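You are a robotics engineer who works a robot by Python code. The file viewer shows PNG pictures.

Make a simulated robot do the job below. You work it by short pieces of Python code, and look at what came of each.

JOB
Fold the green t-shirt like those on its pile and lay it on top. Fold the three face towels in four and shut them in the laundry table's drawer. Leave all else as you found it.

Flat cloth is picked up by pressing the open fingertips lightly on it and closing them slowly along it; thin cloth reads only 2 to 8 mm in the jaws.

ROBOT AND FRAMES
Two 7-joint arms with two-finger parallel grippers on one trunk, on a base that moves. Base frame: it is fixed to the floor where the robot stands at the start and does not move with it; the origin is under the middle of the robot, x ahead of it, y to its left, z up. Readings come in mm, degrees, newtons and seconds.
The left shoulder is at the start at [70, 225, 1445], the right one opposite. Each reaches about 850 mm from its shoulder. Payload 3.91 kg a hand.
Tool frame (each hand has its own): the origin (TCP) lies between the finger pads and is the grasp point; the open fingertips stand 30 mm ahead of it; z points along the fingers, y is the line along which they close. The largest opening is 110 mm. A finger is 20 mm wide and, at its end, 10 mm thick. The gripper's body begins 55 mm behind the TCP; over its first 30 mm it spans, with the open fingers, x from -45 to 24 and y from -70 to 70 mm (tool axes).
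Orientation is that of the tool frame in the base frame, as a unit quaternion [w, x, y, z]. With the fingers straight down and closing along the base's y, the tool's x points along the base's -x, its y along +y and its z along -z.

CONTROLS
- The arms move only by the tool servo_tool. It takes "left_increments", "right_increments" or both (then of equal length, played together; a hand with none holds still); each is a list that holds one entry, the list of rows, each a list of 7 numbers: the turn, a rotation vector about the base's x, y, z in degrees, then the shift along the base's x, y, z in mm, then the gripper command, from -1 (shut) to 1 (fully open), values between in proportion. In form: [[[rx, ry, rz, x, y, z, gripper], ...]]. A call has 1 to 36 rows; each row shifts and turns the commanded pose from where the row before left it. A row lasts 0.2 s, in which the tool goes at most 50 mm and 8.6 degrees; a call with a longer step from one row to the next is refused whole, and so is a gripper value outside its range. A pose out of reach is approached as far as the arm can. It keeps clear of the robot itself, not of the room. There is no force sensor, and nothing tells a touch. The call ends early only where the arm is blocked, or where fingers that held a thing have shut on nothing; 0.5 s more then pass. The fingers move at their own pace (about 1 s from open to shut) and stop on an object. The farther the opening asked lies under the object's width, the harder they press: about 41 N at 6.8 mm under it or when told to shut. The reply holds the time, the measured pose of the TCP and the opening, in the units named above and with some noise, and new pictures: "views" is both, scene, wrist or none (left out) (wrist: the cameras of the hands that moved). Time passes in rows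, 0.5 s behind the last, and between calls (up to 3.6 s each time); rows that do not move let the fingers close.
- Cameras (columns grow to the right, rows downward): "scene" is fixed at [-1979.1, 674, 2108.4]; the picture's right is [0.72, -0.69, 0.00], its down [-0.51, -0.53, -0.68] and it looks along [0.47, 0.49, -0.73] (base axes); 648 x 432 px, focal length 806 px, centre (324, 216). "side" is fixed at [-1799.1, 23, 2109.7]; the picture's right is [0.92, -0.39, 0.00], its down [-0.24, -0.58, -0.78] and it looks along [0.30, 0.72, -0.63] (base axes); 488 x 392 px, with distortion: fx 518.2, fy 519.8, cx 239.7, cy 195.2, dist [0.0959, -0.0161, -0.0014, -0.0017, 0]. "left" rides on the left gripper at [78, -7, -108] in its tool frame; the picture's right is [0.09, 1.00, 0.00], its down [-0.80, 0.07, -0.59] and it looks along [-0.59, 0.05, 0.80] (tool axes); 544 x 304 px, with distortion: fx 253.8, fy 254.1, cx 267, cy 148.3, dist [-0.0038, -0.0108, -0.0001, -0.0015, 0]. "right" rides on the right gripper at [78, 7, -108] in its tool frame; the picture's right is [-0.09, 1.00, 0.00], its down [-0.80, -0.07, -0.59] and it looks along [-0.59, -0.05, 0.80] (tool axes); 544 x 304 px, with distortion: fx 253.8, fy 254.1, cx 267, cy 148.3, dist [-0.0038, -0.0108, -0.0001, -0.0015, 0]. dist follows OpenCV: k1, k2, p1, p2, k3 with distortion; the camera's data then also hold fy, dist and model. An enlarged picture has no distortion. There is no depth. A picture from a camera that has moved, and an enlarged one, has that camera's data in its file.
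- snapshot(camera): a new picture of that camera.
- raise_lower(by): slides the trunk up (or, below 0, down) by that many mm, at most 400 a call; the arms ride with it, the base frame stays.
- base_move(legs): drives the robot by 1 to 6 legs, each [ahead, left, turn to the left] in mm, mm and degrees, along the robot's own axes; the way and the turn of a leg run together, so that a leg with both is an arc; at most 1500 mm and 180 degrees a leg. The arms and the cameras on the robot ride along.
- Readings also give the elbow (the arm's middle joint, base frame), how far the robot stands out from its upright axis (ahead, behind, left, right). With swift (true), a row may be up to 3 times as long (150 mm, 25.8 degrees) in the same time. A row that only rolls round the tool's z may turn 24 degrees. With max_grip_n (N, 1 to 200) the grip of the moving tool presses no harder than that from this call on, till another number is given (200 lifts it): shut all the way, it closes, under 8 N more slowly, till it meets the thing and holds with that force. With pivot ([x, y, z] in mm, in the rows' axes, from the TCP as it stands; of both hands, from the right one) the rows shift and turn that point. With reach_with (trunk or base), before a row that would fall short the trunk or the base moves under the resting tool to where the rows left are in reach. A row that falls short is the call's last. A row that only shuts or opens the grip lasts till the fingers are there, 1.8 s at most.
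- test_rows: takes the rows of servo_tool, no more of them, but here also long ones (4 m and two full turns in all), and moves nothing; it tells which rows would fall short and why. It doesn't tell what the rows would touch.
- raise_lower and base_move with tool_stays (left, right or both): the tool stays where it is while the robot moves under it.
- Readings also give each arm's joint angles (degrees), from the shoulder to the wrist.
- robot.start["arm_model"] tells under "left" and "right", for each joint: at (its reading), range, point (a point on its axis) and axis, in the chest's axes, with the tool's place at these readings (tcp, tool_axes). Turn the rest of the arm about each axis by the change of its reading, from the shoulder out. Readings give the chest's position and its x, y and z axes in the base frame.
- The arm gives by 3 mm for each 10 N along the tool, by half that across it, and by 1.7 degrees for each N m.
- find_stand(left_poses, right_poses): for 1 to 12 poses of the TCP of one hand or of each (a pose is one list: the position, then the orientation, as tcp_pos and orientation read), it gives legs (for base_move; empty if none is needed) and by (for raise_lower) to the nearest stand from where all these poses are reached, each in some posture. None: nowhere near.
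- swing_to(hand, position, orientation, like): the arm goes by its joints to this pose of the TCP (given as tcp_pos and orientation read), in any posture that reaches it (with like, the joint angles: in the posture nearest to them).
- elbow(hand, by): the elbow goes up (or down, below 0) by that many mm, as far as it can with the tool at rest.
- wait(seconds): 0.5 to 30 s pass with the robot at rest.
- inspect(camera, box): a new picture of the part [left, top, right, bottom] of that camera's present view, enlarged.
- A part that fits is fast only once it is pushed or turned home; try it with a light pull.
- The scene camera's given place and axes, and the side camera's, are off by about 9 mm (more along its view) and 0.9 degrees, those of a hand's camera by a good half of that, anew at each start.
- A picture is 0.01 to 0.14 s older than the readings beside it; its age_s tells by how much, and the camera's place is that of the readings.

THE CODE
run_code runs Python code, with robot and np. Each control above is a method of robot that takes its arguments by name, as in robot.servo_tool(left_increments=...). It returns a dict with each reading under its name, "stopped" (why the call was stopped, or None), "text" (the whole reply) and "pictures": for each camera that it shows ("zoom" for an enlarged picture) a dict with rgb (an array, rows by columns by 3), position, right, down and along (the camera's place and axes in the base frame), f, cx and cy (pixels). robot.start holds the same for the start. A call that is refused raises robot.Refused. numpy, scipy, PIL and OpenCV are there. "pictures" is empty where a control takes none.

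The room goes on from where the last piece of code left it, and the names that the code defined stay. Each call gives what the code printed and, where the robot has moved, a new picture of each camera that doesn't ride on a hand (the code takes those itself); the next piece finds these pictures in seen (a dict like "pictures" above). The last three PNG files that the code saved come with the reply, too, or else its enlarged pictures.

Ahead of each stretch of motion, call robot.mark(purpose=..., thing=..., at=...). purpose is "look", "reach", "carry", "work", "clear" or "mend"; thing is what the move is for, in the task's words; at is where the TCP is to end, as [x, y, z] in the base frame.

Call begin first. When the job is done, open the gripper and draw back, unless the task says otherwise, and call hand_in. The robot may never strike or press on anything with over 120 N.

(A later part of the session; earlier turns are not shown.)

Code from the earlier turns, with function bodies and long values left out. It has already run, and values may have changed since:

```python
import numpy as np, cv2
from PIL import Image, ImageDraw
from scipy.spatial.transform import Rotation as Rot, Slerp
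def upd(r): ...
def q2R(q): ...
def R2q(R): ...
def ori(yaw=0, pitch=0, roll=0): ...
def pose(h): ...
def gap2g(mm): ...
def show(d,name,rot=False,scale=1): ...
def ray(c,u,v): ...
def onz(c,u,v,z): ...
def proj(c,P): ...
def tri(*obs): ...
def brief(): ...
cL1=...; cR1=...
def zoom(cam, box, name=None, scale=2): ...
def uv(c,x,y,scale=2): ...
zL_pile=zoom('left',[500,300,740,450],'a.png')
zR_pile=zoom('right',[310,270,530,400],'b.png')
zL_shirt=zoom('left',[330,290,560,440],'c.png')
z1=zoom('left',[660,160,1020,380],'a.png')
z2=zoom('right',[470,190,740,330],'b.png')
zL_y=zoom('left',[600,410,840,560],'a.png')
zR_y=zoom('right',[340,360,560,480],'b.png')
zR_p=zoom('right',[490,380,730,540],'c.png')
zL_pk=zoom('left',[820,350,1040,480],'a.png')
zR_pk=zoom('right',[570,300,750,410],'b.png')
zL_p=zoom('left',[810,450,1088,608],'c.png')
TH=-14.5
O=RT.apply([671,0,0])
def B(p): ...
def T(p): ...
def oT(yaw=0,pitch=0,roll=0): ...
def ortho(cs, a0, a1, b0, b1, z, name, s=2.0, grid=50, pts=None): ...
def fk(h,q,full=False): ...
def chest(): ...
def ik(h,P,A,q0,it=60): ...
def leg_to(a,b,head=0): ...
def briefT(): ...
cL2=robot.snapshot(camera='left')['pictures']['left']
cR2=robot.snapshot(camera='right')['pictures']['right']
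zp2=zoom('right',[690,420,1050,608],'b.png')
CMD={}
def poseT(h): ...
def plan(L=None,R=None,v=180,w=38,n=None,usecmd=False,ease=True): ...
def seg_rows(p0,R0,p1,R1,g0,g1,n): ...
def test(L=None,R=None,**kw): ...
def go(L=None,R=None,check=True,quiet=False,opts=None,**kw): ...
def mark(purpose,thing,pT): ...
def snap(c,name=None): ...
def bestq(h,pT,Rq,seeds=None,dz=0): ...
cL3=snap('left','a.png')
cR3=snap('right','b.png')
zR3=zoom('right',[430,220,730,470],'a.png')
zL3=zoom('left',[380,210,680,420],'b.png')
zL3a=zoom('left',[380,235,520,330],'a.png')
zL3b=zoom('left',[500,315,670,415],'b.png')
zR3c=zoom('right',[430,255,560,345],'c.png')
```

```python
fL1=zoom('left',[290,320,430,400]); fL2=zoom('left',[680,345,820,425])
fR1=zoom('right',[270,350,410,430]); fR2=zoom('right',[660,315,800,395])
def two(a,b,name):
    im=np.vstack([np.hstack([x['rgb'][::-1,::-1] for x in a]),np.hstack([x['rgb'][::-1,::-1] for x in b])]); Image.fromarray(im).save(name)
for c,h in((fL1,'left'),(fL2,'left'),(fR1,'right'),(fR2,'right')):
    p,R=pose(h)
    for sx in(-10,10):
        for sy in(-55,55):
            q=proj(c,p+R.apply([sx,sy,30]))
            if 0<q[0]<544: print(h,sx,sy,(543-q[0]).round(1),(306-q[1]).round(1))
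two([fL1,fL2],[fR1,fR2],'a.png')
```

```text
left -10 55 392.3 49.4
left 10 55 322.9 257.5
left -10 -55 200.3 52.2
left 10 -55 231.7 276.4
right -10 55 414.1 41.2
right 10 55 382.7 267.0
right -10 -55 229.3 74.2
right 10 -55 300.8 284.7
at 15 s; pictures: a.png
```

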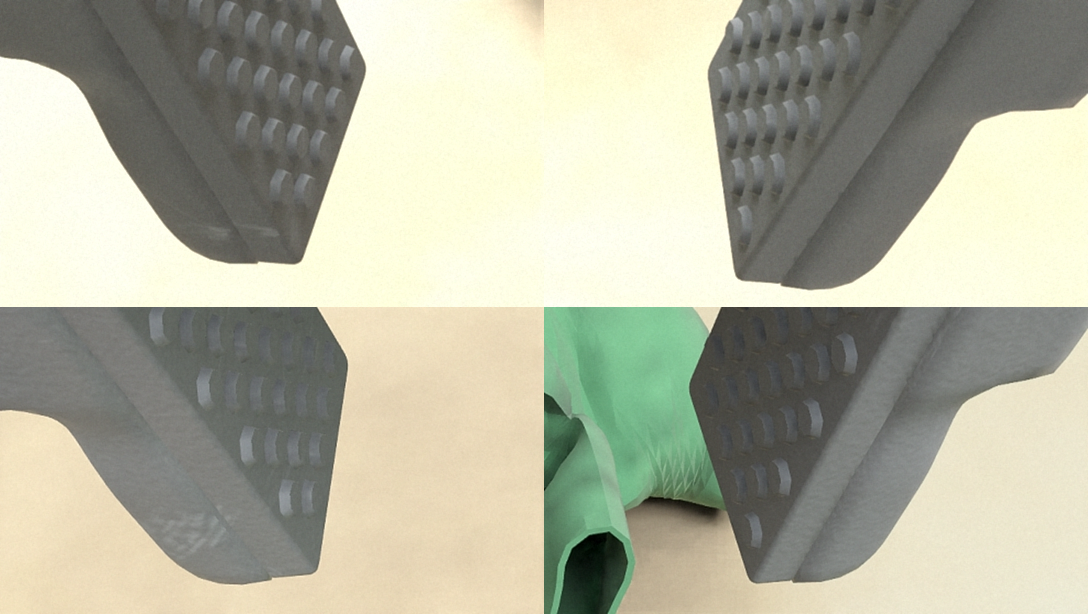

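```python
from scipy.optimize import least_squares
from scipy.ndimage import map_coordinates, gaussian_filter
def edgepts(c,segs,rng=7):
    # segs: (edge name, (x0,y0),(x1,y1)) in 2x rotated picture coords
    g=gaussian_filter(c['rgb'].astype(float).mean(2),0.6); out=[]
    for name,p0,p1 in segs:
        p0=np.array(uv(c,*p0)[1:]);p1=np.array(uv(c,*p1)[1:]); d=(p1-p0)/np.linalg.norm(p1-p0); n=np.array([-d[1],d[0]])
        for t in np.linspace(0,1,10):
            s=np.linspace(-rng/2,rng/2,57); P=(p0+(p1-p0)*t)[None]+s[:,None]*n
            v=map_coordinates(g,[P[:,1],P[:,0]],order=3,mode='nearest'); dv=np.abs(np.gradient(v)); k=dv.argmax()
            if dv[k]>1.5 and 2<k<54: out.append((name,*P[k]))
    return out
E=[('left',0,cL1,edgepts(cL1,[('f',(180,441),(640,597)),('l',(180,428),(300,355)),('b',(430,289),(720,341)),('r',(1000,405),(1080,530))])),
   ('right',0,cR1,edgepts(cR1,[('f',(45,409),(620,596)),('l',(45,397),(190,325)),('b',(330,282),(690,322)),('r',(758,410),(755,600))])),
   ('left',1,cL2,edgepts(cL2,[('l',(667,485),(683,595)),('b',(680,477),(1080,502))])),
   ('right',1,cR2,edgepts(cR2,[('l',(402,422),(305,595)),('b',(420,411),(1080,424))])),
   ('left',1,cL3,edgepts(cL3,[('f',(831,385),(885,600)),('b',(210,262),(8,570))])),
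   ('right',1,cR3,edgepts(cR3,[('f',(256,385),(198,600)),('b',(882,254),(1080,583))]))]
print([len(e[3]) for e in E])
PT=[[('left',0,*uv(zL_pile,865,283)),('right',0,*uv(zR_pile,865,268))],
    [('left',0,*uv(zL_pile,862,433)),('right',0,*uv(zR_pile,754,403)),('right',1,*uv(zp2,1019,547))],
    [('left',0,*uv(zL_pile,792,516)),('right',0,*uv(zR_pile,635,482))],
    [('left',0,*uv(zL_pile,753,553)),('right',0,*uv(zR_pile,615,525))],
    [('left',0,*uv(z1,769,527)),('right',0,*uv(z2,913,456))],
    [('left',0,*uv(z1,86,415)),('right',0,*uv(z2,110,377)),('right',1,*uv(cR2,833,388))],
    [('left',0,*uv(zL_y,200,424)),('right',0,*uv(zR_y,110,404))],
    [('left',0,*uv(zL_y,158,307)),('right',0,*uv(zR_y,142,305))],
    [('left',0,*uv(zL_pk,441,217)),('right',0,*uv(zR_pk,466,197))],
    [('left',0,*uv(zL_pk,644,482)),('right',0,*uv(zR_pk,640,452))],
    [('left',0,*uv(zL_p,648,551)),('right',0,*uv(zR_p,389,379))],
    [('left',0,*uv(zL_shirt,770,251)),('right',1,*uv(zR3,697,439))],
    [('left',0,*uv(zL_shirt,220,448)),('left',1,*uv(zL3b,868,432))],
   ]
FT=[('left',fL1,(-1,1),(366,68)),('left',fL1,(1,1),(301,265)),('left',fL2,(-1,-1),(164,72)),('left',fL2,(1,-1),(192,280)),
    ('right',fR1,(-1,1),(348,55)),('right',fR1,(1,1),(317,268)),('right',fR2,(-1,-1),(145,79)),('right',fR2,(1,-1),(207,277))]
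TOOL3={h:pose(h) for h in('left','right')}
def corr(c,x,st=None):
    M=np.stack([c['right'],c['down'],c['along']],1); c2=dict(c)
    p=np.array(c['position'])+M@x[:3]; M=M@Rot.from_rotvec(x[3:6],degrees=True).as_matrix()
    if st is not None:
        Rz=Rot.from_euler('z',st[2],degrees=True).as_matrix(); p=Rz@p+[st[0],st[1],0]; M=Rz@M
    c2.update(position=p,right=M[:,0],down=M[:,1],along=M[:,2]); return c2
def resid(x,verbose=False):
    cc={'left':x[0:6],'right':x[6:12]}; st={0:x[12:15],1:None}; zt,af,ab,br,bl,ang,fw,fy=x[15:23]; r=[]
    for h in cc: r+=list(cc[h][:3]/3.5)+list(cc[h][3:]/0.4)
    r+=list(x[12:14]/20)+[x[14]/1.0,(fw-10)/1,(fy-55)/0.7]
    for h,c,(sx,sy),(u,v) in FT:
        p,R=TOOL3[h]; q=proj(corr(c,cc[h]),p+R.apply([sx*fw,sy*fy,30])); r+=[(543-q[0]-u)/4,(306-q[1]-v)/4]
    n0=len(r)
    for h,s,c,pts in E:
        c2=corr(c,cc[h],st[s])
        for name,u,v in pts:
            P=onz(c2,u,v,zt); dist=np.linalg.norm(P-c2['position']); q=Rot.from_euler('z',-ang,degrees=True).apply(T(P)-[300,900,0])+[300,900,0]
            e={'f':q[0]-af,'b':q[0]-ab,'r':q[1]-br,'l':q[1]-bl}[name]
            r.append(e/(dist*dist/(c2['position'][2]-zt)/254*0.8))
    n1=len(r)
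    for obs in PT:
        o=[(corr(c,cc[h],st[s]),u,v) for h,s,c,u,v in obs]
        A=np.zeros((3,3));b=np.zeros(3);rs=[]
        for c,u,v in o:
            p,d=ray(c,u,v);M=np.eye(3)-np.outer(d,d);A+=M;b+=M@p;rs.append((p,M))
        X=np.linalg.solve(A,b)
        for p,M in rs: r+=list(M@(X-p)/0.8)
        if verbose: print(T(X).round(1),[round(float(np.linalg.norm(M@(X-p))),1) for p,M in rs])
    if verbose: print(np.round(r[:n0],1),np.std(r[n0:n1]))
    return np.array(r)
x0=np.r_[np.zeros(15),850,15,590,10,1150,0,10,55]
sol=least_squares(resid,x0,loss='soft_l1',x_scale='jac',max_nfev=30); X=sol.x
print(X.round(2)); resid(X,True)
print('sd',np.sqrt(np.diag(np.linalg.inv(sol.jac.T@sol.jac))).round(2))
```

```text
[37, 37, 20, 15, 20, 20]
[-2.02000e+00  8.60000e-01 -1.10000e+00 -1.00000e-01 -1.60000e-01
  7.00000e-02 -4.51000e+00  1.26000e+00 -2.54000e+00  2.40000e-01
 -6.30000e-01  2.50000e-01 -2.67000e+00  1.81000e+00 -1.10000e-01
  8.35380e+02  1.32800e+01  6.12900e+02 -1.39700e+01  1.15539e+03
 -7.50000e-01  9.47000e+00  5.48800e+01]
[430.4 472.3 865.5] [0.0, 0.0]
[322.5 465.4 865. ] [0.4, 0.6, 0.6]
[270.9 485.1 859.8] [0.1, 0.1]
[270.1 495.9 840.7] [0.4, 0.4]
[605.1 101.2 891.7] [0.6, 0.6]
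[606.1 530.9 891.8] [0.9, 0.6, 0.4]
[107.9 518.  841. ] [0.1, 0.1]
[149.1 538.4 841.3] [0.2, 0.2]
[423.3 167.9 893. ] [0.1, 0.1]
[380.6 107.7 838.8] [0.5, 0.5]
[ 78.6 193.8 885.5] [0.5, 0.5]
[321.9 787.6 888.6] [0.0, 0.0]
[179.5 948.6 844.5] [0.2, 0.2]
[-0.6  0.2 -0.3 -0.3 -0.4  0.2 -1.3  0.4 -0.7  0.6 -1.6  0.6 -0.1  0.1
 -0.1 -0.5 -0.2  0.1  0.1 -0.3  0.   0.2 -0.7  0.1  0.1  0.1 -0.1  0.
 -0.4 -0.1  0.7  0.   0.2] 0.17670322306687836
sd [0.36 0.31 1.24 0.09 0.1  0.08 0.31 0.27 1.25 0.08 0.08 0.08 2.85 4.37
 0.23 1.4  0.76 1.83 2.81 1.23 0.16 0.15 0.42]
at 15 s; pictures: none, as the robot has not moved
```

```python
CAL={'left':X[0:6].copy(),'right':X[6:12].copy()}
Oold=O.copy(); ang=X[20]
qold=Rot.from_euler('z',ang,degrees=True).apply(np.array([X[16],X[18],0])-[300,900,0])+[300,900,0]
O=B(qold); TH=TH+ang; RT=Rot.from_euler('z',TH,degrees=True); ZT=835.4; CMD.clear()
print(O,TH,CAL)
lib4=r'''
def snap(c,name=None):
    p=corr(robot.snapshot(camera=c)['pictures'][c],CAL[c]); p['hand']=c; p['tool']=pose(c)
    if name: show(p,name,True,2)
    return p
def zoom(cam,box,name=None,scale=2):
    l,t,r_,b=box
    l=max(0,l);t=max(0,t);r_=min(1088,r_);b=min(608,b)
    bb=[int(round(x)) for x in [544-r_/2,304-b/2,544-l/2,304-t/2]]
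    z=corr(robot.inspect(camera=cam,box=bb)['pictures']['zoom'],CAL[cam]); z['hand']=cam; z['tool']=pose(cam)
    if name: show(z,name,True,scale)
    return z
def zoomat(cam,pT,half,name=None):
    c=snap(cam); q=proj(c,B(pT)); r=half/q[2]*c['f']*2; x=(543.5-q[0])*2; y=(303.5-q[1])*2
    return zoom(cam,[x-r*1.77,y-r,x+r*1.77,y+r],name)
def tiles(cam,a0,a1,b0,b1,z,nx=3,ny=2):
    c=snap(cam); aa,bb=np.meshgrid(np.linspace(a0,a1,15),np.linspace(b0,b1,15))
    q=proj(c,B(np.stack([aa.ravel(),bb.ravel(),np.full(aa.size,z)],1))); q=q[q[:,2]>20]
    x=np.clip((543.5-q[:,0])*2,0,1088); y=np.clip((303.5-q[:,1])*2,190,608); out=[c]
    xs=np.linspace(x.min(),x.max(),nx+1); ys=np.linspace(y.min(),y.max(),ny+1)
    for i in range(nx):
        for j in range(ny): out.append(zoom(cam,[xs[i]-6,ys[j]-6,xs[i+1]+6,ys[j+1]+6]))
    return out
def PZ(c,x,y,z): return T(onz(*uv(c,x,y),z)).round(1)
def TR(*o):
    X_,e=tri(*[uv(*k) for k in o]); return T(X_).round(1),e
def side(names,out,axis=1):
    ims=[np.array(Image.open(n).convert('RGB')) for n in names]; Image.fromarray(np.concatenate(ims,axis)).save(out)
'''
open('lib4.py','w').write(lib4); exec(lib4)
briefT()
tL=tiles('left',100,450,740,1050,850,2,2); tR=tiles('right',100,450,740,1050,850,2,2)
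ortho(tL,120,440,760,1020,850,'l.png',s=2.2); ortho(tR,120,440,760,1020,850,'r.png',s=2.2); side(['l.png','r.png'],'a.png')
import os; os.remove('l.png'); os.remove('r.png')
c1=corr(zL_shirt,CAL['left'],X[12:15]); c2=corr(zL3b,CAL['left']); c3=corr(zR3c,CAL['right'])
print(TR((c1,220,448),(c2,868,432)),TR((c1,283,455),(c3,234,320)),TR((c1,335,420),(c3,392,337)),TR((c2,775,142),(c3,392,337)))
for nm,o in [('pile collar far',[(corr(zL_pile,CAL['left'],X[12:15]),865,283),(corr(zR_pile,CAL['right'],X[12:15]),865,268)]),('near',[(corr(zL_pile,CAL['left'],X[12:15]),862,433),(corr(zR_pile,CAL['right'],X[12:15]),754,403)])]: print(nm,TR(*o))
```

```text
[ 648.33470724 -178.12130419    0.        ] -15.254005899190835 {'left': array([-2.01829622,  0.85535377, -1.10040629, -0.10207029, -0.16433561,
        0.06750498]), 'right': array([-4.50556886,  1.25831846, -2.54041744,  0.23694691, -0.62575219,
        0.2454312 ])}
left [ 225.4 1089.4 1110.3] z [-0. -0. -1.] y [ 1.    0.02 -0.  ] gap 110.0 J [30.0, -1.9, -4.2, 80.6, 1.4, -110.5, -86.5] elb [-123. 1113. 1195.]
right [ 230.9  720.2 1108.5] z [ 0.  0. -1.] y [-1.   -0.01 -0.  ] gap 110.0 J [96.7, 24.1, -117.3, 69.2, -68.5, 14.1, 46.2] elb [  -4.  569. 1469.]
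t 15.3 base [-356.  896.] 0.8 chest z 1444.7 stopped None
(array([165.6, 960.9, 844.5]), [0.2, 0.2]) (array([163.1, 930.7, 851.1]), [0.0, 0.0]) (array([184.2, 922.9, 855.3]), [0.2, 0.2]) (array([182.3, 922.9, 855.7]), [2.0, 2.0])
pile collar far (array([422.8, 488. , 865.5]), [0.0, 0.0])
near (array([316.4, 480.1, 864.3]), [0.1, 0.1])
at 15 s; pictures: a.png
```

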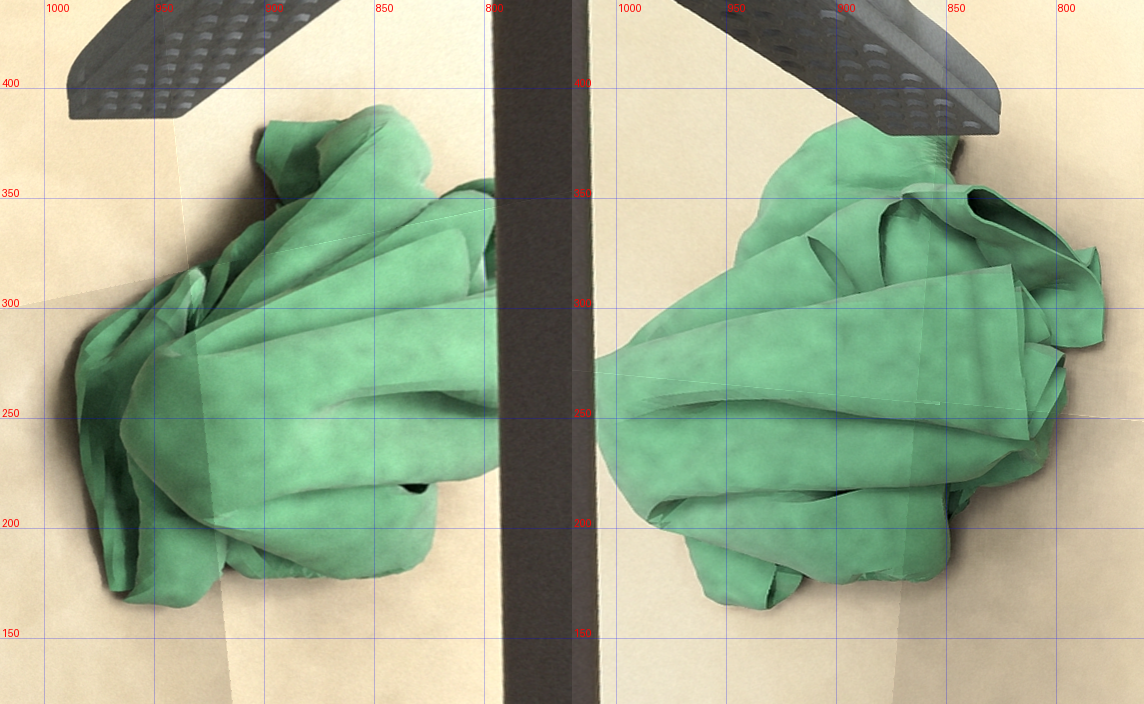

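```python
Lw=[([174,945,935],oT(-20,0),76)]; Rw=[([190,660,1100],oT(90,30),110)]
print(test(Lw+[([174,945,863],None,76),([174,945,1000],oT(-20,5),0),([200,960,1440],oT(-20,60),0)],Rw+[(None,)]*3))
mark('reach','green t-shirt',[174,945,865])
go(Lw,Rw)
cL4=snap('left','a.png'); cR4=snap('right','b.png')
z4=zoomat('left',[185,945,845],55,'c.png')
```

```text
(29, 'every row is in reach')
left [173.1 944.  935.1] z [ 0.  0. -1.] y [0.35 0.94 0.  ] gap 76.0 J [21.6, -7.7, -20.2, 62.5, -3.6, -85.2, 4.3] elb [-164. 1076. 1176.]
right [ 189.2  660.5 1100.8] z [-0.    0.5  -0.87] y [-1.  0.  0.] gap 110.0 J [90.6, 51.4, -111.6, 80.1, -52.4, 29.1, 34.9] elb [ -82.  451. 1440.]
t 19.7 base [-356.  896.] 0.8 chest z 1444.9 stopped None
at 20 s; pictures: scene, side, a.png, b.png, c.png
```

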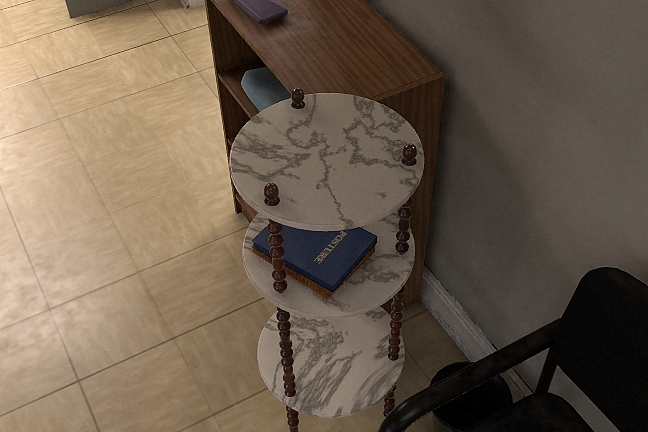

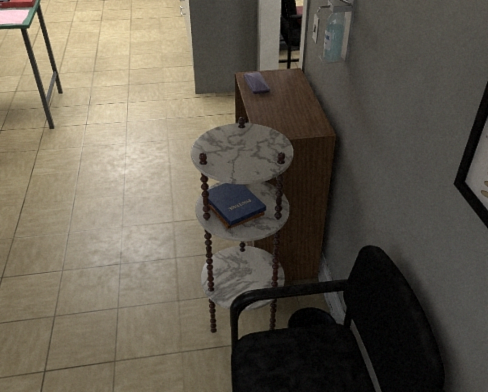

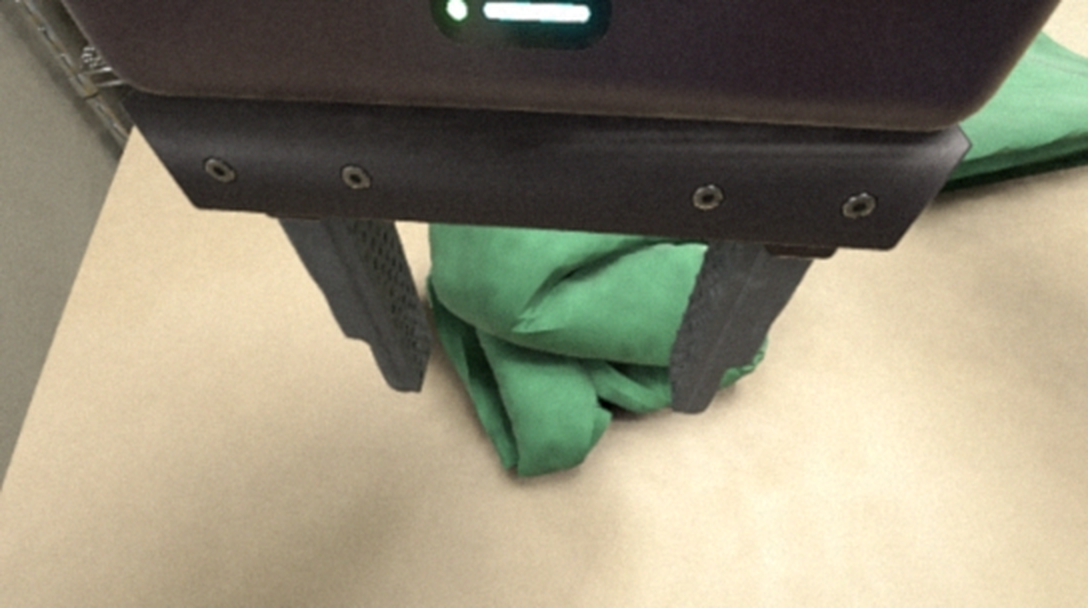

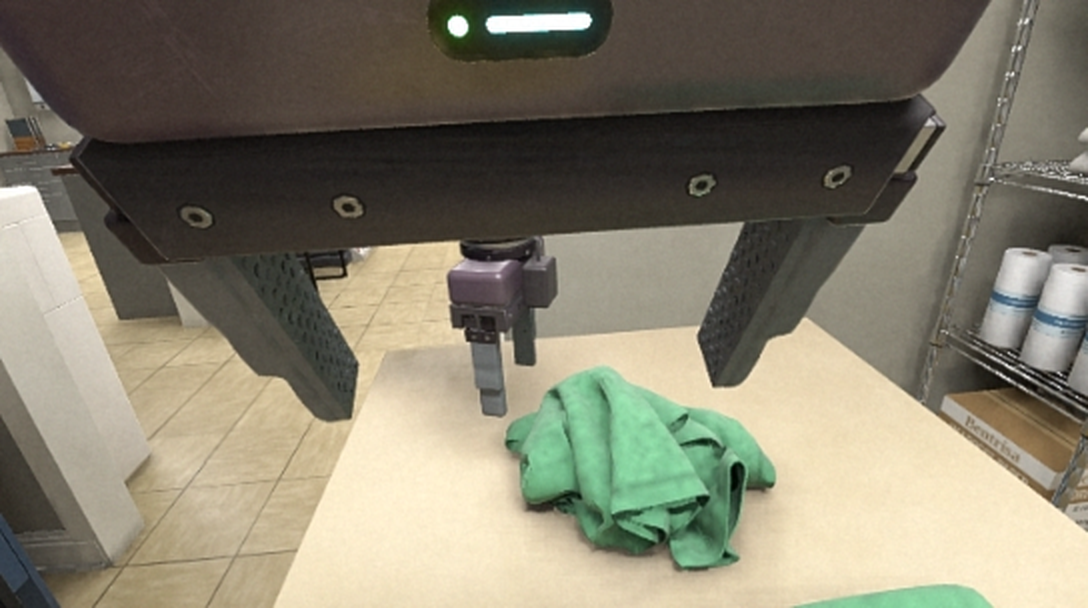

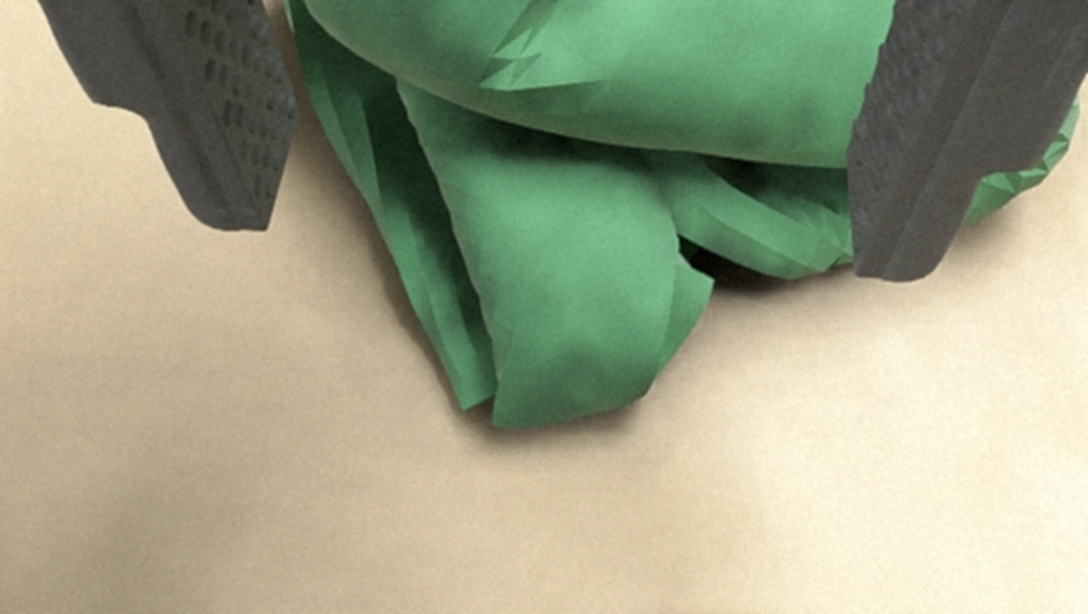

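```python
print(TR((z4,494,427),(c2,868,432)),TR((z4,463,409),(c2,830,468)),TR((z4,714,280),(c3,352,414)))
zR4=zoom('right',[480,350,800,580],'a.png')
p,R=pose('left')
for sy in(-38,38):
    for sx in (-10,10):
        P=p+R.apply([sx,sy,30]); print(T(P).round(), (1087-2*proj(cR4,P)[0]).round(),(607-2*proj(cR4,P)[1]).round())
```

```text
(array([166. , 959.7, 843.4]), [0.7, 0.7]) (array([171.1, 964.3, 841.3]), [0.9, 0.9]) (array([179. , 915.6, 849.9]), [0.5, 0.5])
[169. 905. 905.] 507.0 409.0
[151. 912. 905.] 485.0 407.0
[196. 976. 905.] 533.0 365.0
[177. 983. 905.] 514.0 363.0
at 20 s; pictures: a.png
```

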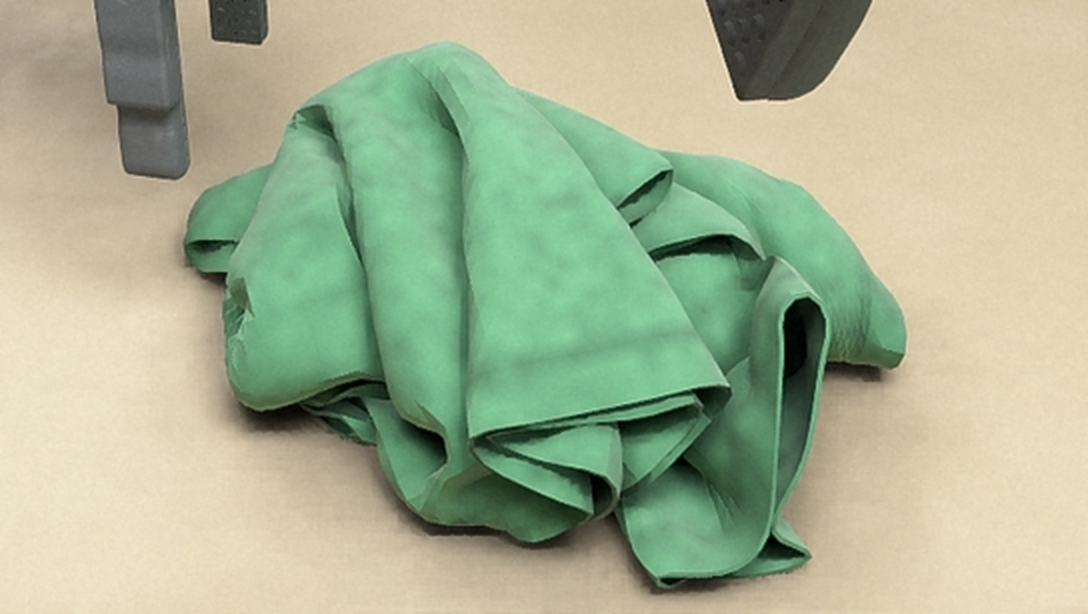

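```python
mark('reach','green t-shirt',[176,943,864])
go([([176,943,880],oT(-20,0),76),([176,943,863.5],None,76)],v=[120,40])
go([([176,943,864],None,0),(None,None,0)],n=[7,2],usecmd=True)
c=snap('left','a.png')
```

```text
left [175.8 943.1 870.2] z [ 0.  0. -1.] y [0.34 0.94 0.  ] gap 76.0 J [27.2, -9.6, -19.7, 43.2, -2.9, -71.7, 4.0] elb [-139. 1067. 1192.]
right [ 187.5  661.  1102. ] z [ 0.    0.5  -0.87] y [-1. -0. -0.] gap 110.0 J [90.5, 51.2, -111.7, 79.7, -52.4, 29.3, 34.8] elb [ -81.  452. 1440.]
t 21.2 base [-356.  896.] 0.8 chest z 1445.3 stopped None
left [179.2 941.1 870.2] z [ 0.  0. -1.] y [0.34 0.94 0.  ] gap 4.2 J [27.7, -9.7, -19.8, 42.7, -2.8, -71.6, 4.0] elb [-137. 1067. 1193.]
right [ 188.9  660.7 1101.2] z [-0.    0.5  -0.87] y [-1.  0.  0.] gap 110.0 J [90.6, 51.2, -111.7, 79.9, -52.4, 29.2, 34.9] elb [ -81.  452. 1440.]
t 25.2 base [-356.  896.] 0.8 chest z 1444.9 stopped None
at 25 s; pictures: scene, side, a.png
```

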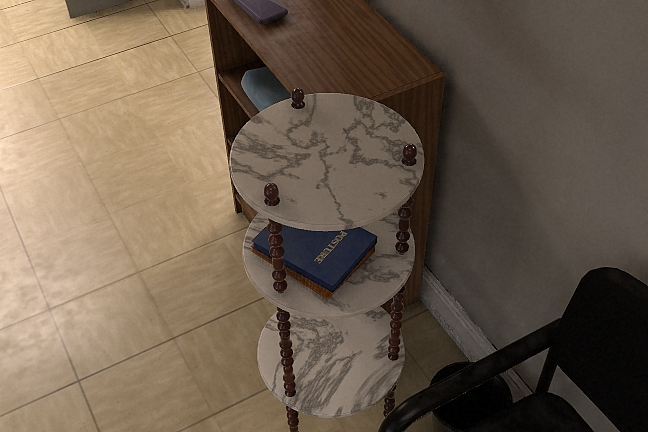

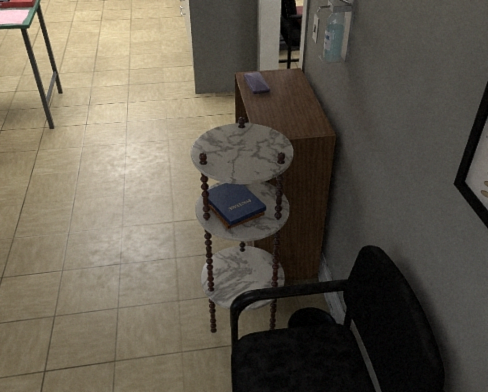

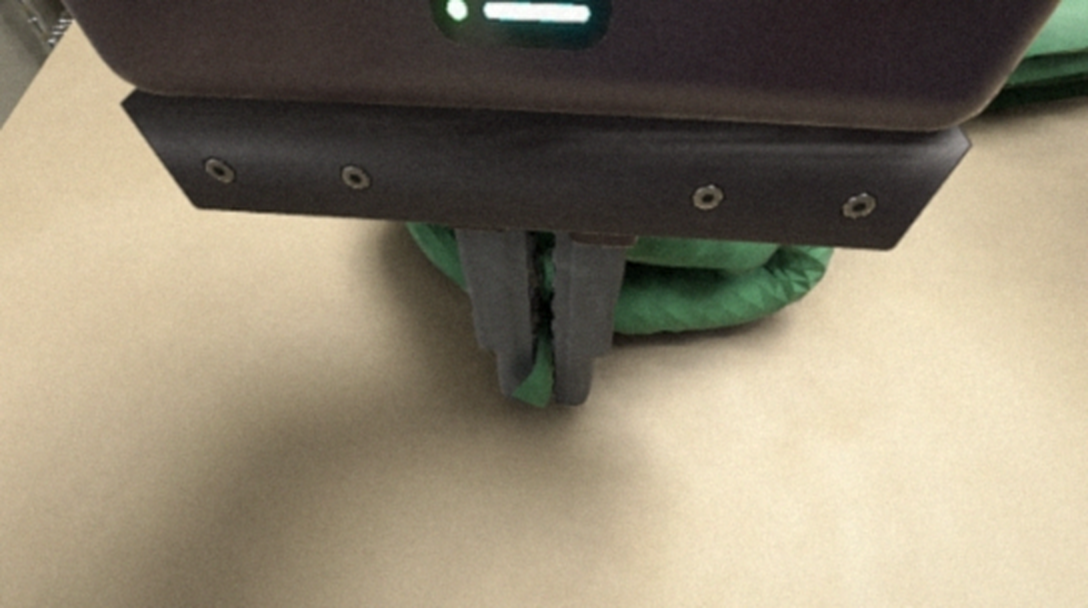

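```python
ZT=840.0
mark('work','green t-shirt',[200,960,1440])
go([([180,945,1000],oT(-20,5),0),([200,960,1440],oT(-20,60),0)],v=200)
cL5=snap('left','a.png'); cR5=snap('right','b.png')
```

```text
left [ 196.3  962.9 1433.8] z [ 0.81 -0.3  -0.5 ] y [ 0.34  0.94 -0.01] gap 4.2 J [97.2, 43.2, -68.4, 118.5, -73.2, -30.5, 137.5] elb [ -65. 1316. 1483.]
right [ 189.3  661.1 1101. ] z [-0.    0.5  -0.87] y [-1.  0.  0.] gap 110.0 J [90.5, 51.4, -111.7, 80.0, -52.3, 29.2, 34.8] elb [ -82.  451. 1441.]
t 31.8 base [-356.  896.] 0.8 chest z 1446.2 stopped None
at 33 s; pictures: scene, side, a.png, b.png
```

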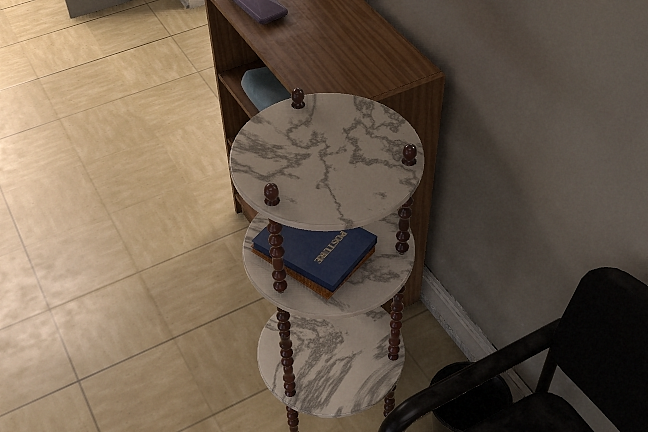

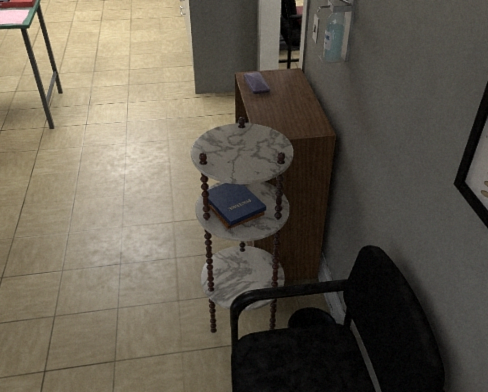

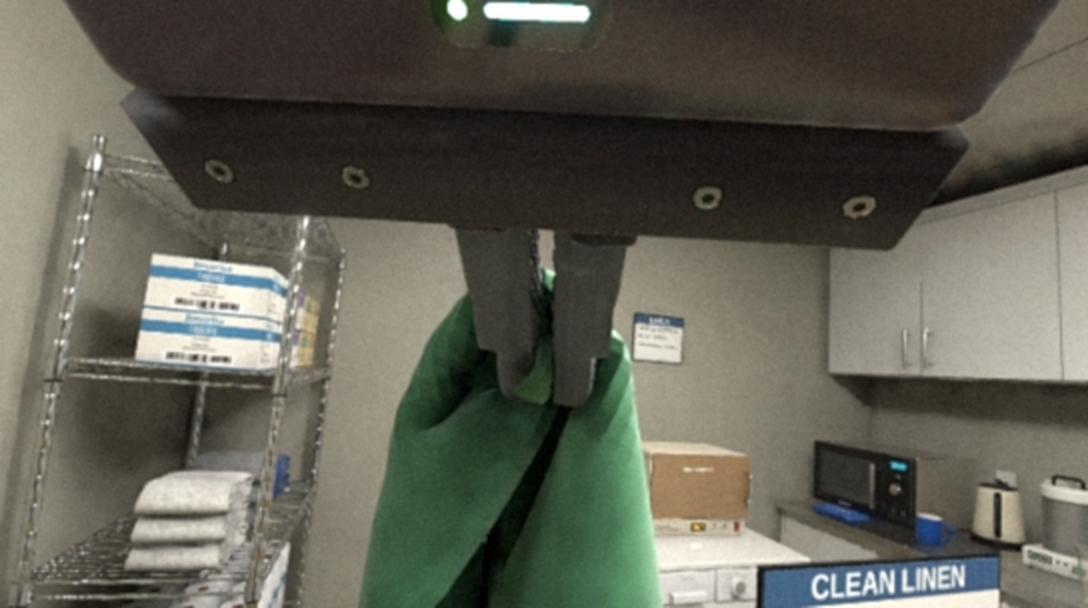

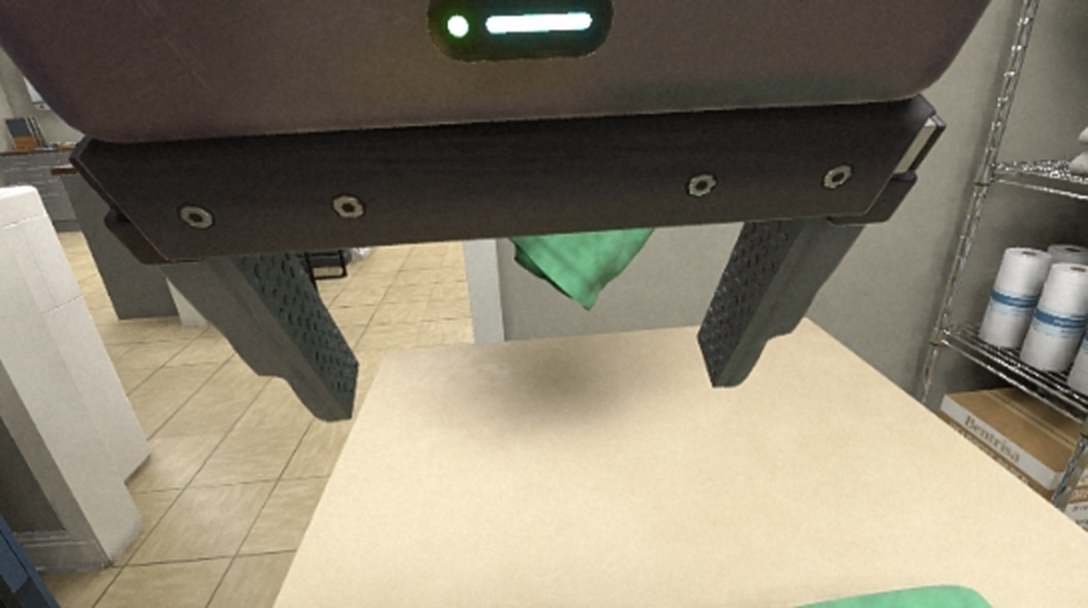

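```python
zR5=zoom('right',[490,215,690,325],'a.png')
def onb(c,x,y,b):
    p,d=ray(*uv(c,x,y)); p=T(p); d=RT.inv().apply(d); return (p+d*(b-p[1])/d[1]).round(1)
def ona(c,x,y,a):
    p,d=ray(*uv(c,x,y)); p=T(p); d=RT.inv().apply(d); return (p+d*(a-p[0])/d[0]).round(1)
print(onb(cR5,590,308,960))
for p,o in [([30,640,1220],oT(58,65)),([100,610,1220],oT(72,65)),([150,600,1220],oT(82,65))]:
    print(p,test(None,[(p,o,110)]),bestq('right',p,o)[0])
```

```text
[251.6 960.  969.3]
[30, 640, 1220] (7, 'every row is in reach') ([48.0, 109.0, -82.0, 130.0, -2.0, 29.0, 62.0], 0.0, 14, [-337.0, 380.0, 1502.0])
[100, 610, 1220] (6, 'every row is in reach') ([56.0, 92.0, -75.0, 107.0, -26.0, 46.0, 52.0], 0.0, 37, [-268.0, 370.0, 1444.0])
[150, 600, 1220] (5, 'every row is in reach') ([70.0, 75.0, -80.0, 85.0, -50.0, 56.0, 33.0], 0.0, 34, [-189.0, 386.0, 1416.0])
at 34 s; pictures: scene, side, a.png
```

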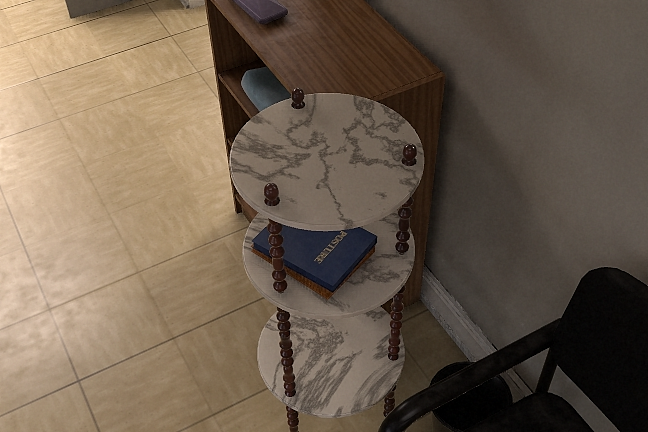

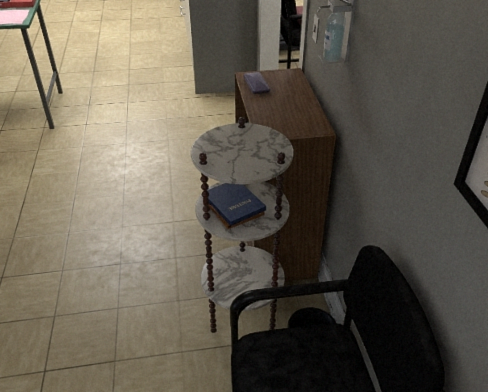

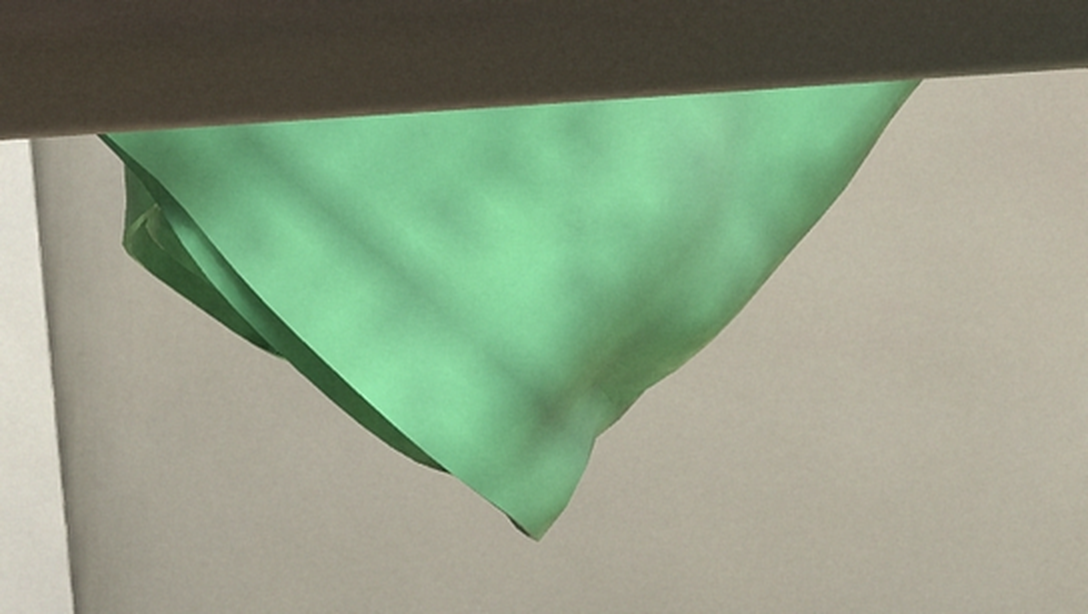

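```python
mark('look','green t-shirt',[110,610,1220])
go(None,[([110,610,1220],oT(72,65),110)])
cR6=snap('right','a.png')
zR6a=zoom('right',[380,220,720,430],'b.png'); zR6b=zoom('right',[380,400,720,608],'c.png')
```

```text
left [ 195.6  962.4 1434.2] z [ 0.81 -0.3  -0.5 ] y [ 0.34  0.94 -0.01] gap 4.2 J [97.2, 43.2, -68.5, 118.3, -73.0, -30.5, 137.2] elb [ -65. 1316. 1482.]
right [ 108.8  609.1 1220.4] z [ 0.28  0.86 -0.42] y [-0.95  0.31  0.  ] gap 110.0 J [81.2, 90.4, -99.1, 105.3, -27.0, 46.7, 51.6] elb [-266.  372. 1441.]
t 36.6 base [-356.  896.] 0.8 chest z 1446.2 stopped None
at 37 s; pictures: scene, side, a.png, b.png, c.png
```

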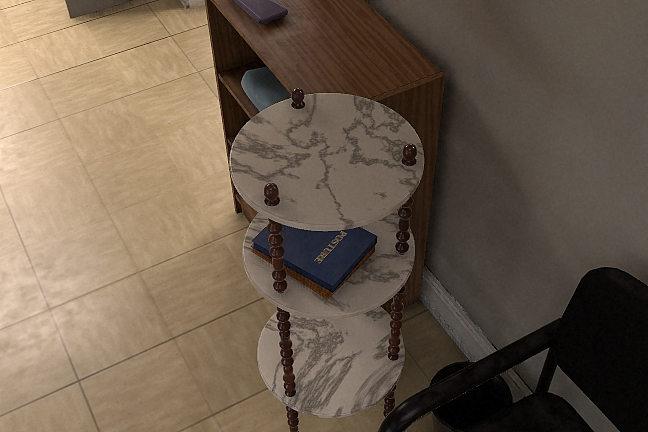

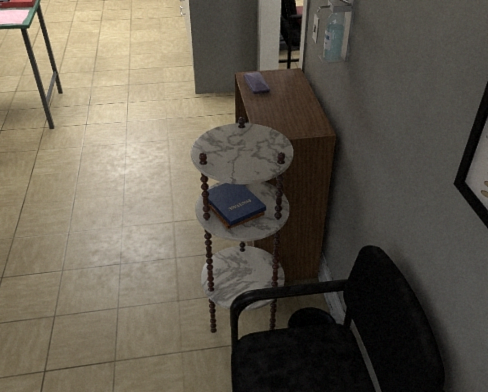

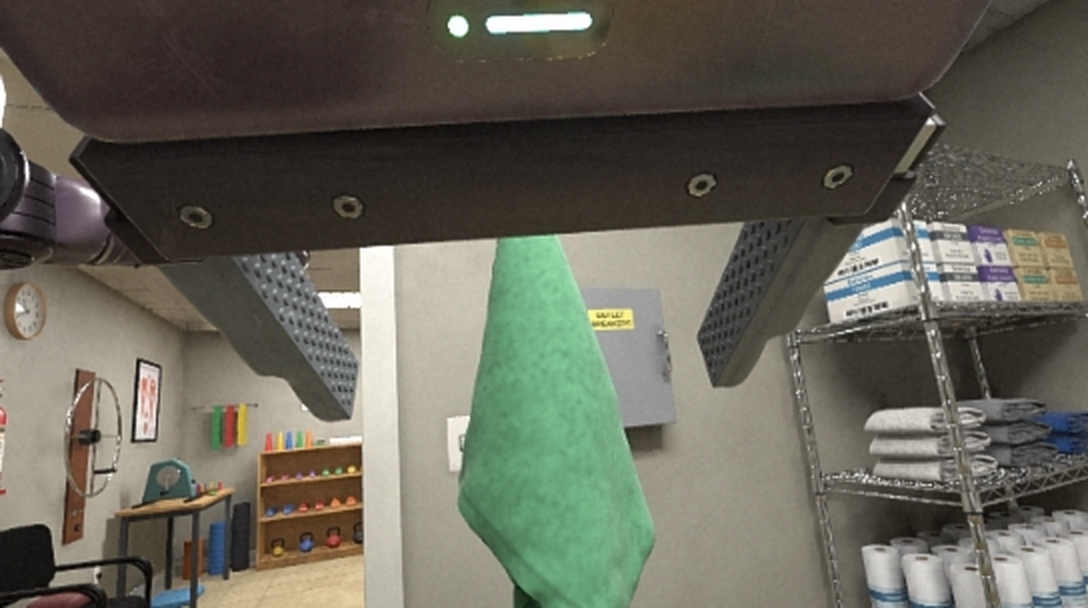

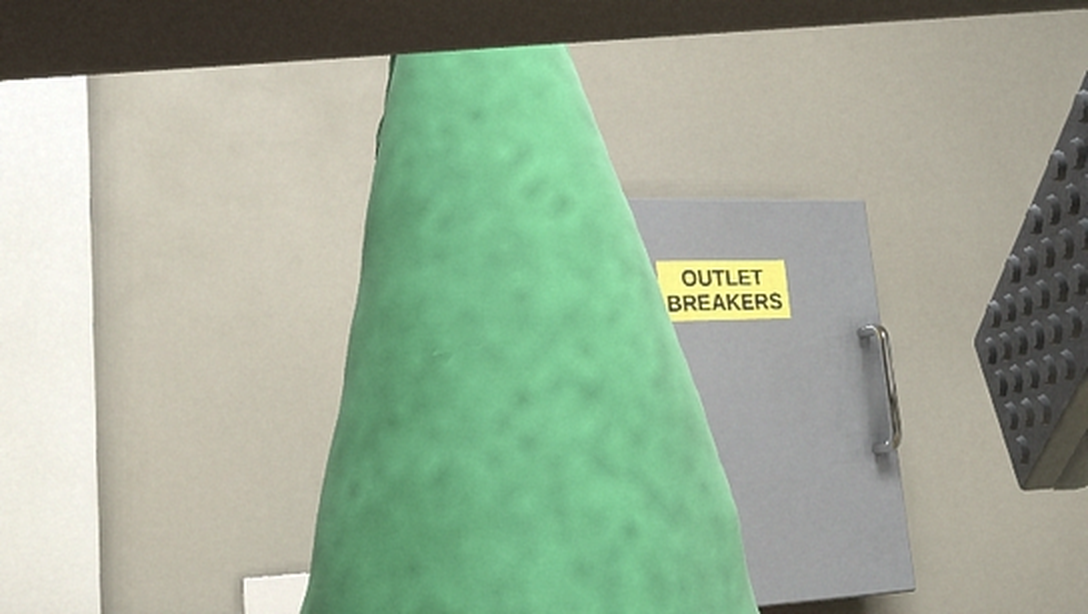

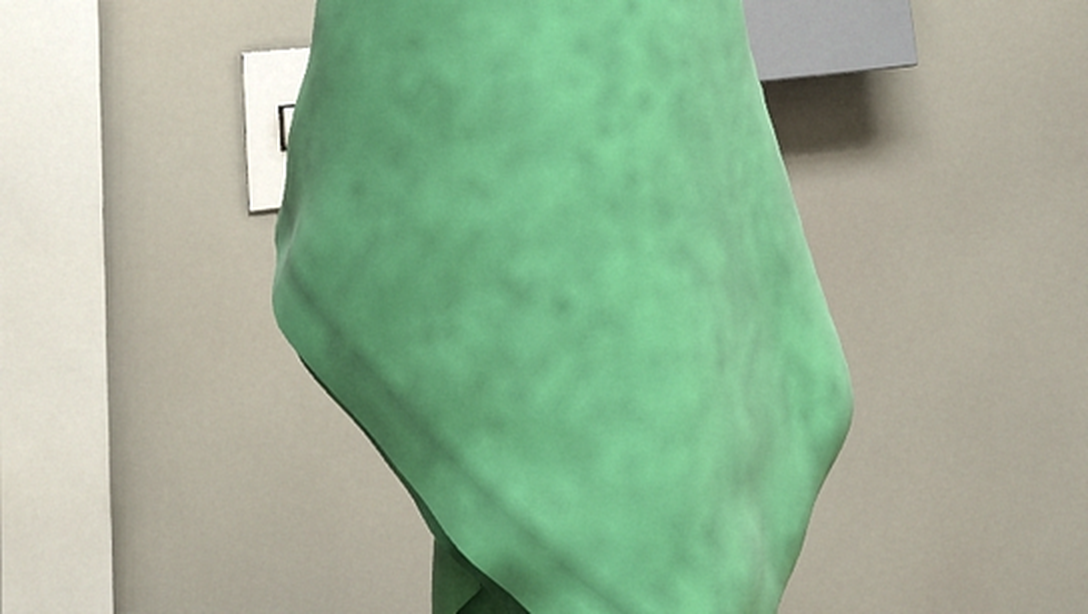

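```python
Rw=[([70,780,1090],oT(40,68),90),([100,925,990],oT(10,75),70)]
print(test(None,Rw+[([250,950,985],oT(10,75),70)]))
for o in bestq('right',[250,950,985],oT(10,75)): print(o)
print(onb(zR6b,275,310,930),onb(zR6b,850,400,960))
```

```text
(17, 'every row is in reach')
([31.0, 1.0, -81.0, 50.0, 44.0, -21.0, 47.0], 0.0, 24, [-129.0, 684.0, 1190.0])
([24.0, -1.0, -66.0, 51.0, 41.0, -13.0, 35.0], 0.0, 22, [-154.0, 696.0, 1177.0])
([31.0, 1.0, -82.0, 50.0, 44.0, -22.0, 48.0], 0.0, 24, [-126.0, 684.0, 1191.0])
([34.0, 2.0, -88.0, 50.0, 45.0, -26.0, 54.0], 0.0, 25, [-115.0, 680.0, 1198.0])
[ 141.9  930.  1127.1] [ 340.5  960.  1066.4]
at 37 s; pictures: scene, side
```

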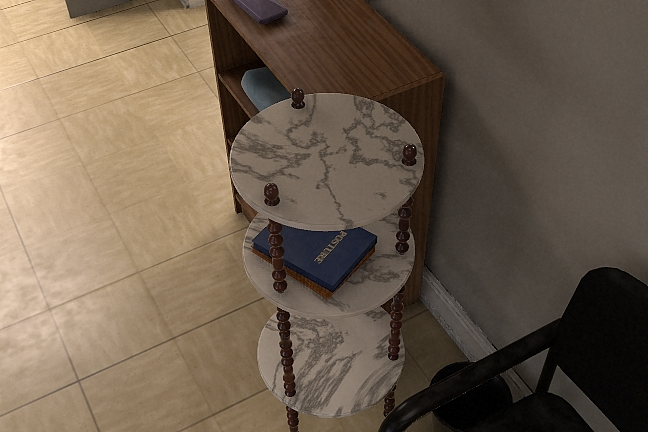

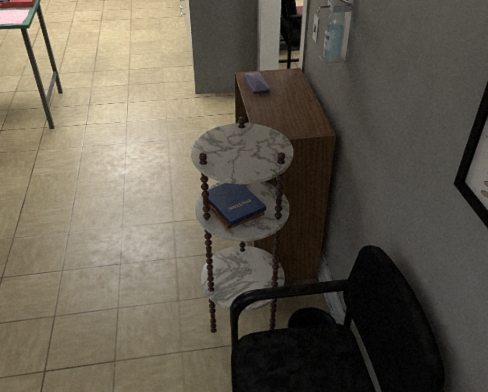

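```python
mark('reach','green t-shirt',[245,945,990])
go(None,[([60,800,1080],oT(35,72),90)],quiet=True)
cR7=snap('right','a.png'); zR7=zoom('right',[380,230,720,608],'b.png')
briefT()
```

```text
left [ 196.5  963.6 1433.7] z [ 0.81 -0.3  -0.5 ] y [ 0.34  0.94 -0.01] gap 4.2 J [97.4, 43.0, -68.4, 118.0, -73.2, -30.3, 137.3] elb [ -65. 1315. 1482.]
right [  61.1  799.8 1079.2] z [ 0.78  0.54 -0.32] y [-0.57  0.82  0.  ] gap 89.8 J [52.2, 59.5, -121.1, 119.2, 47.3, -17.8, 48.7] elb [-157.  424. 1334.]
t 39.8 base [-356.  896.] 0.8 chest z 1444.3 stopped None
at 40 s; pictures: scene, side, a.png, b.png
```

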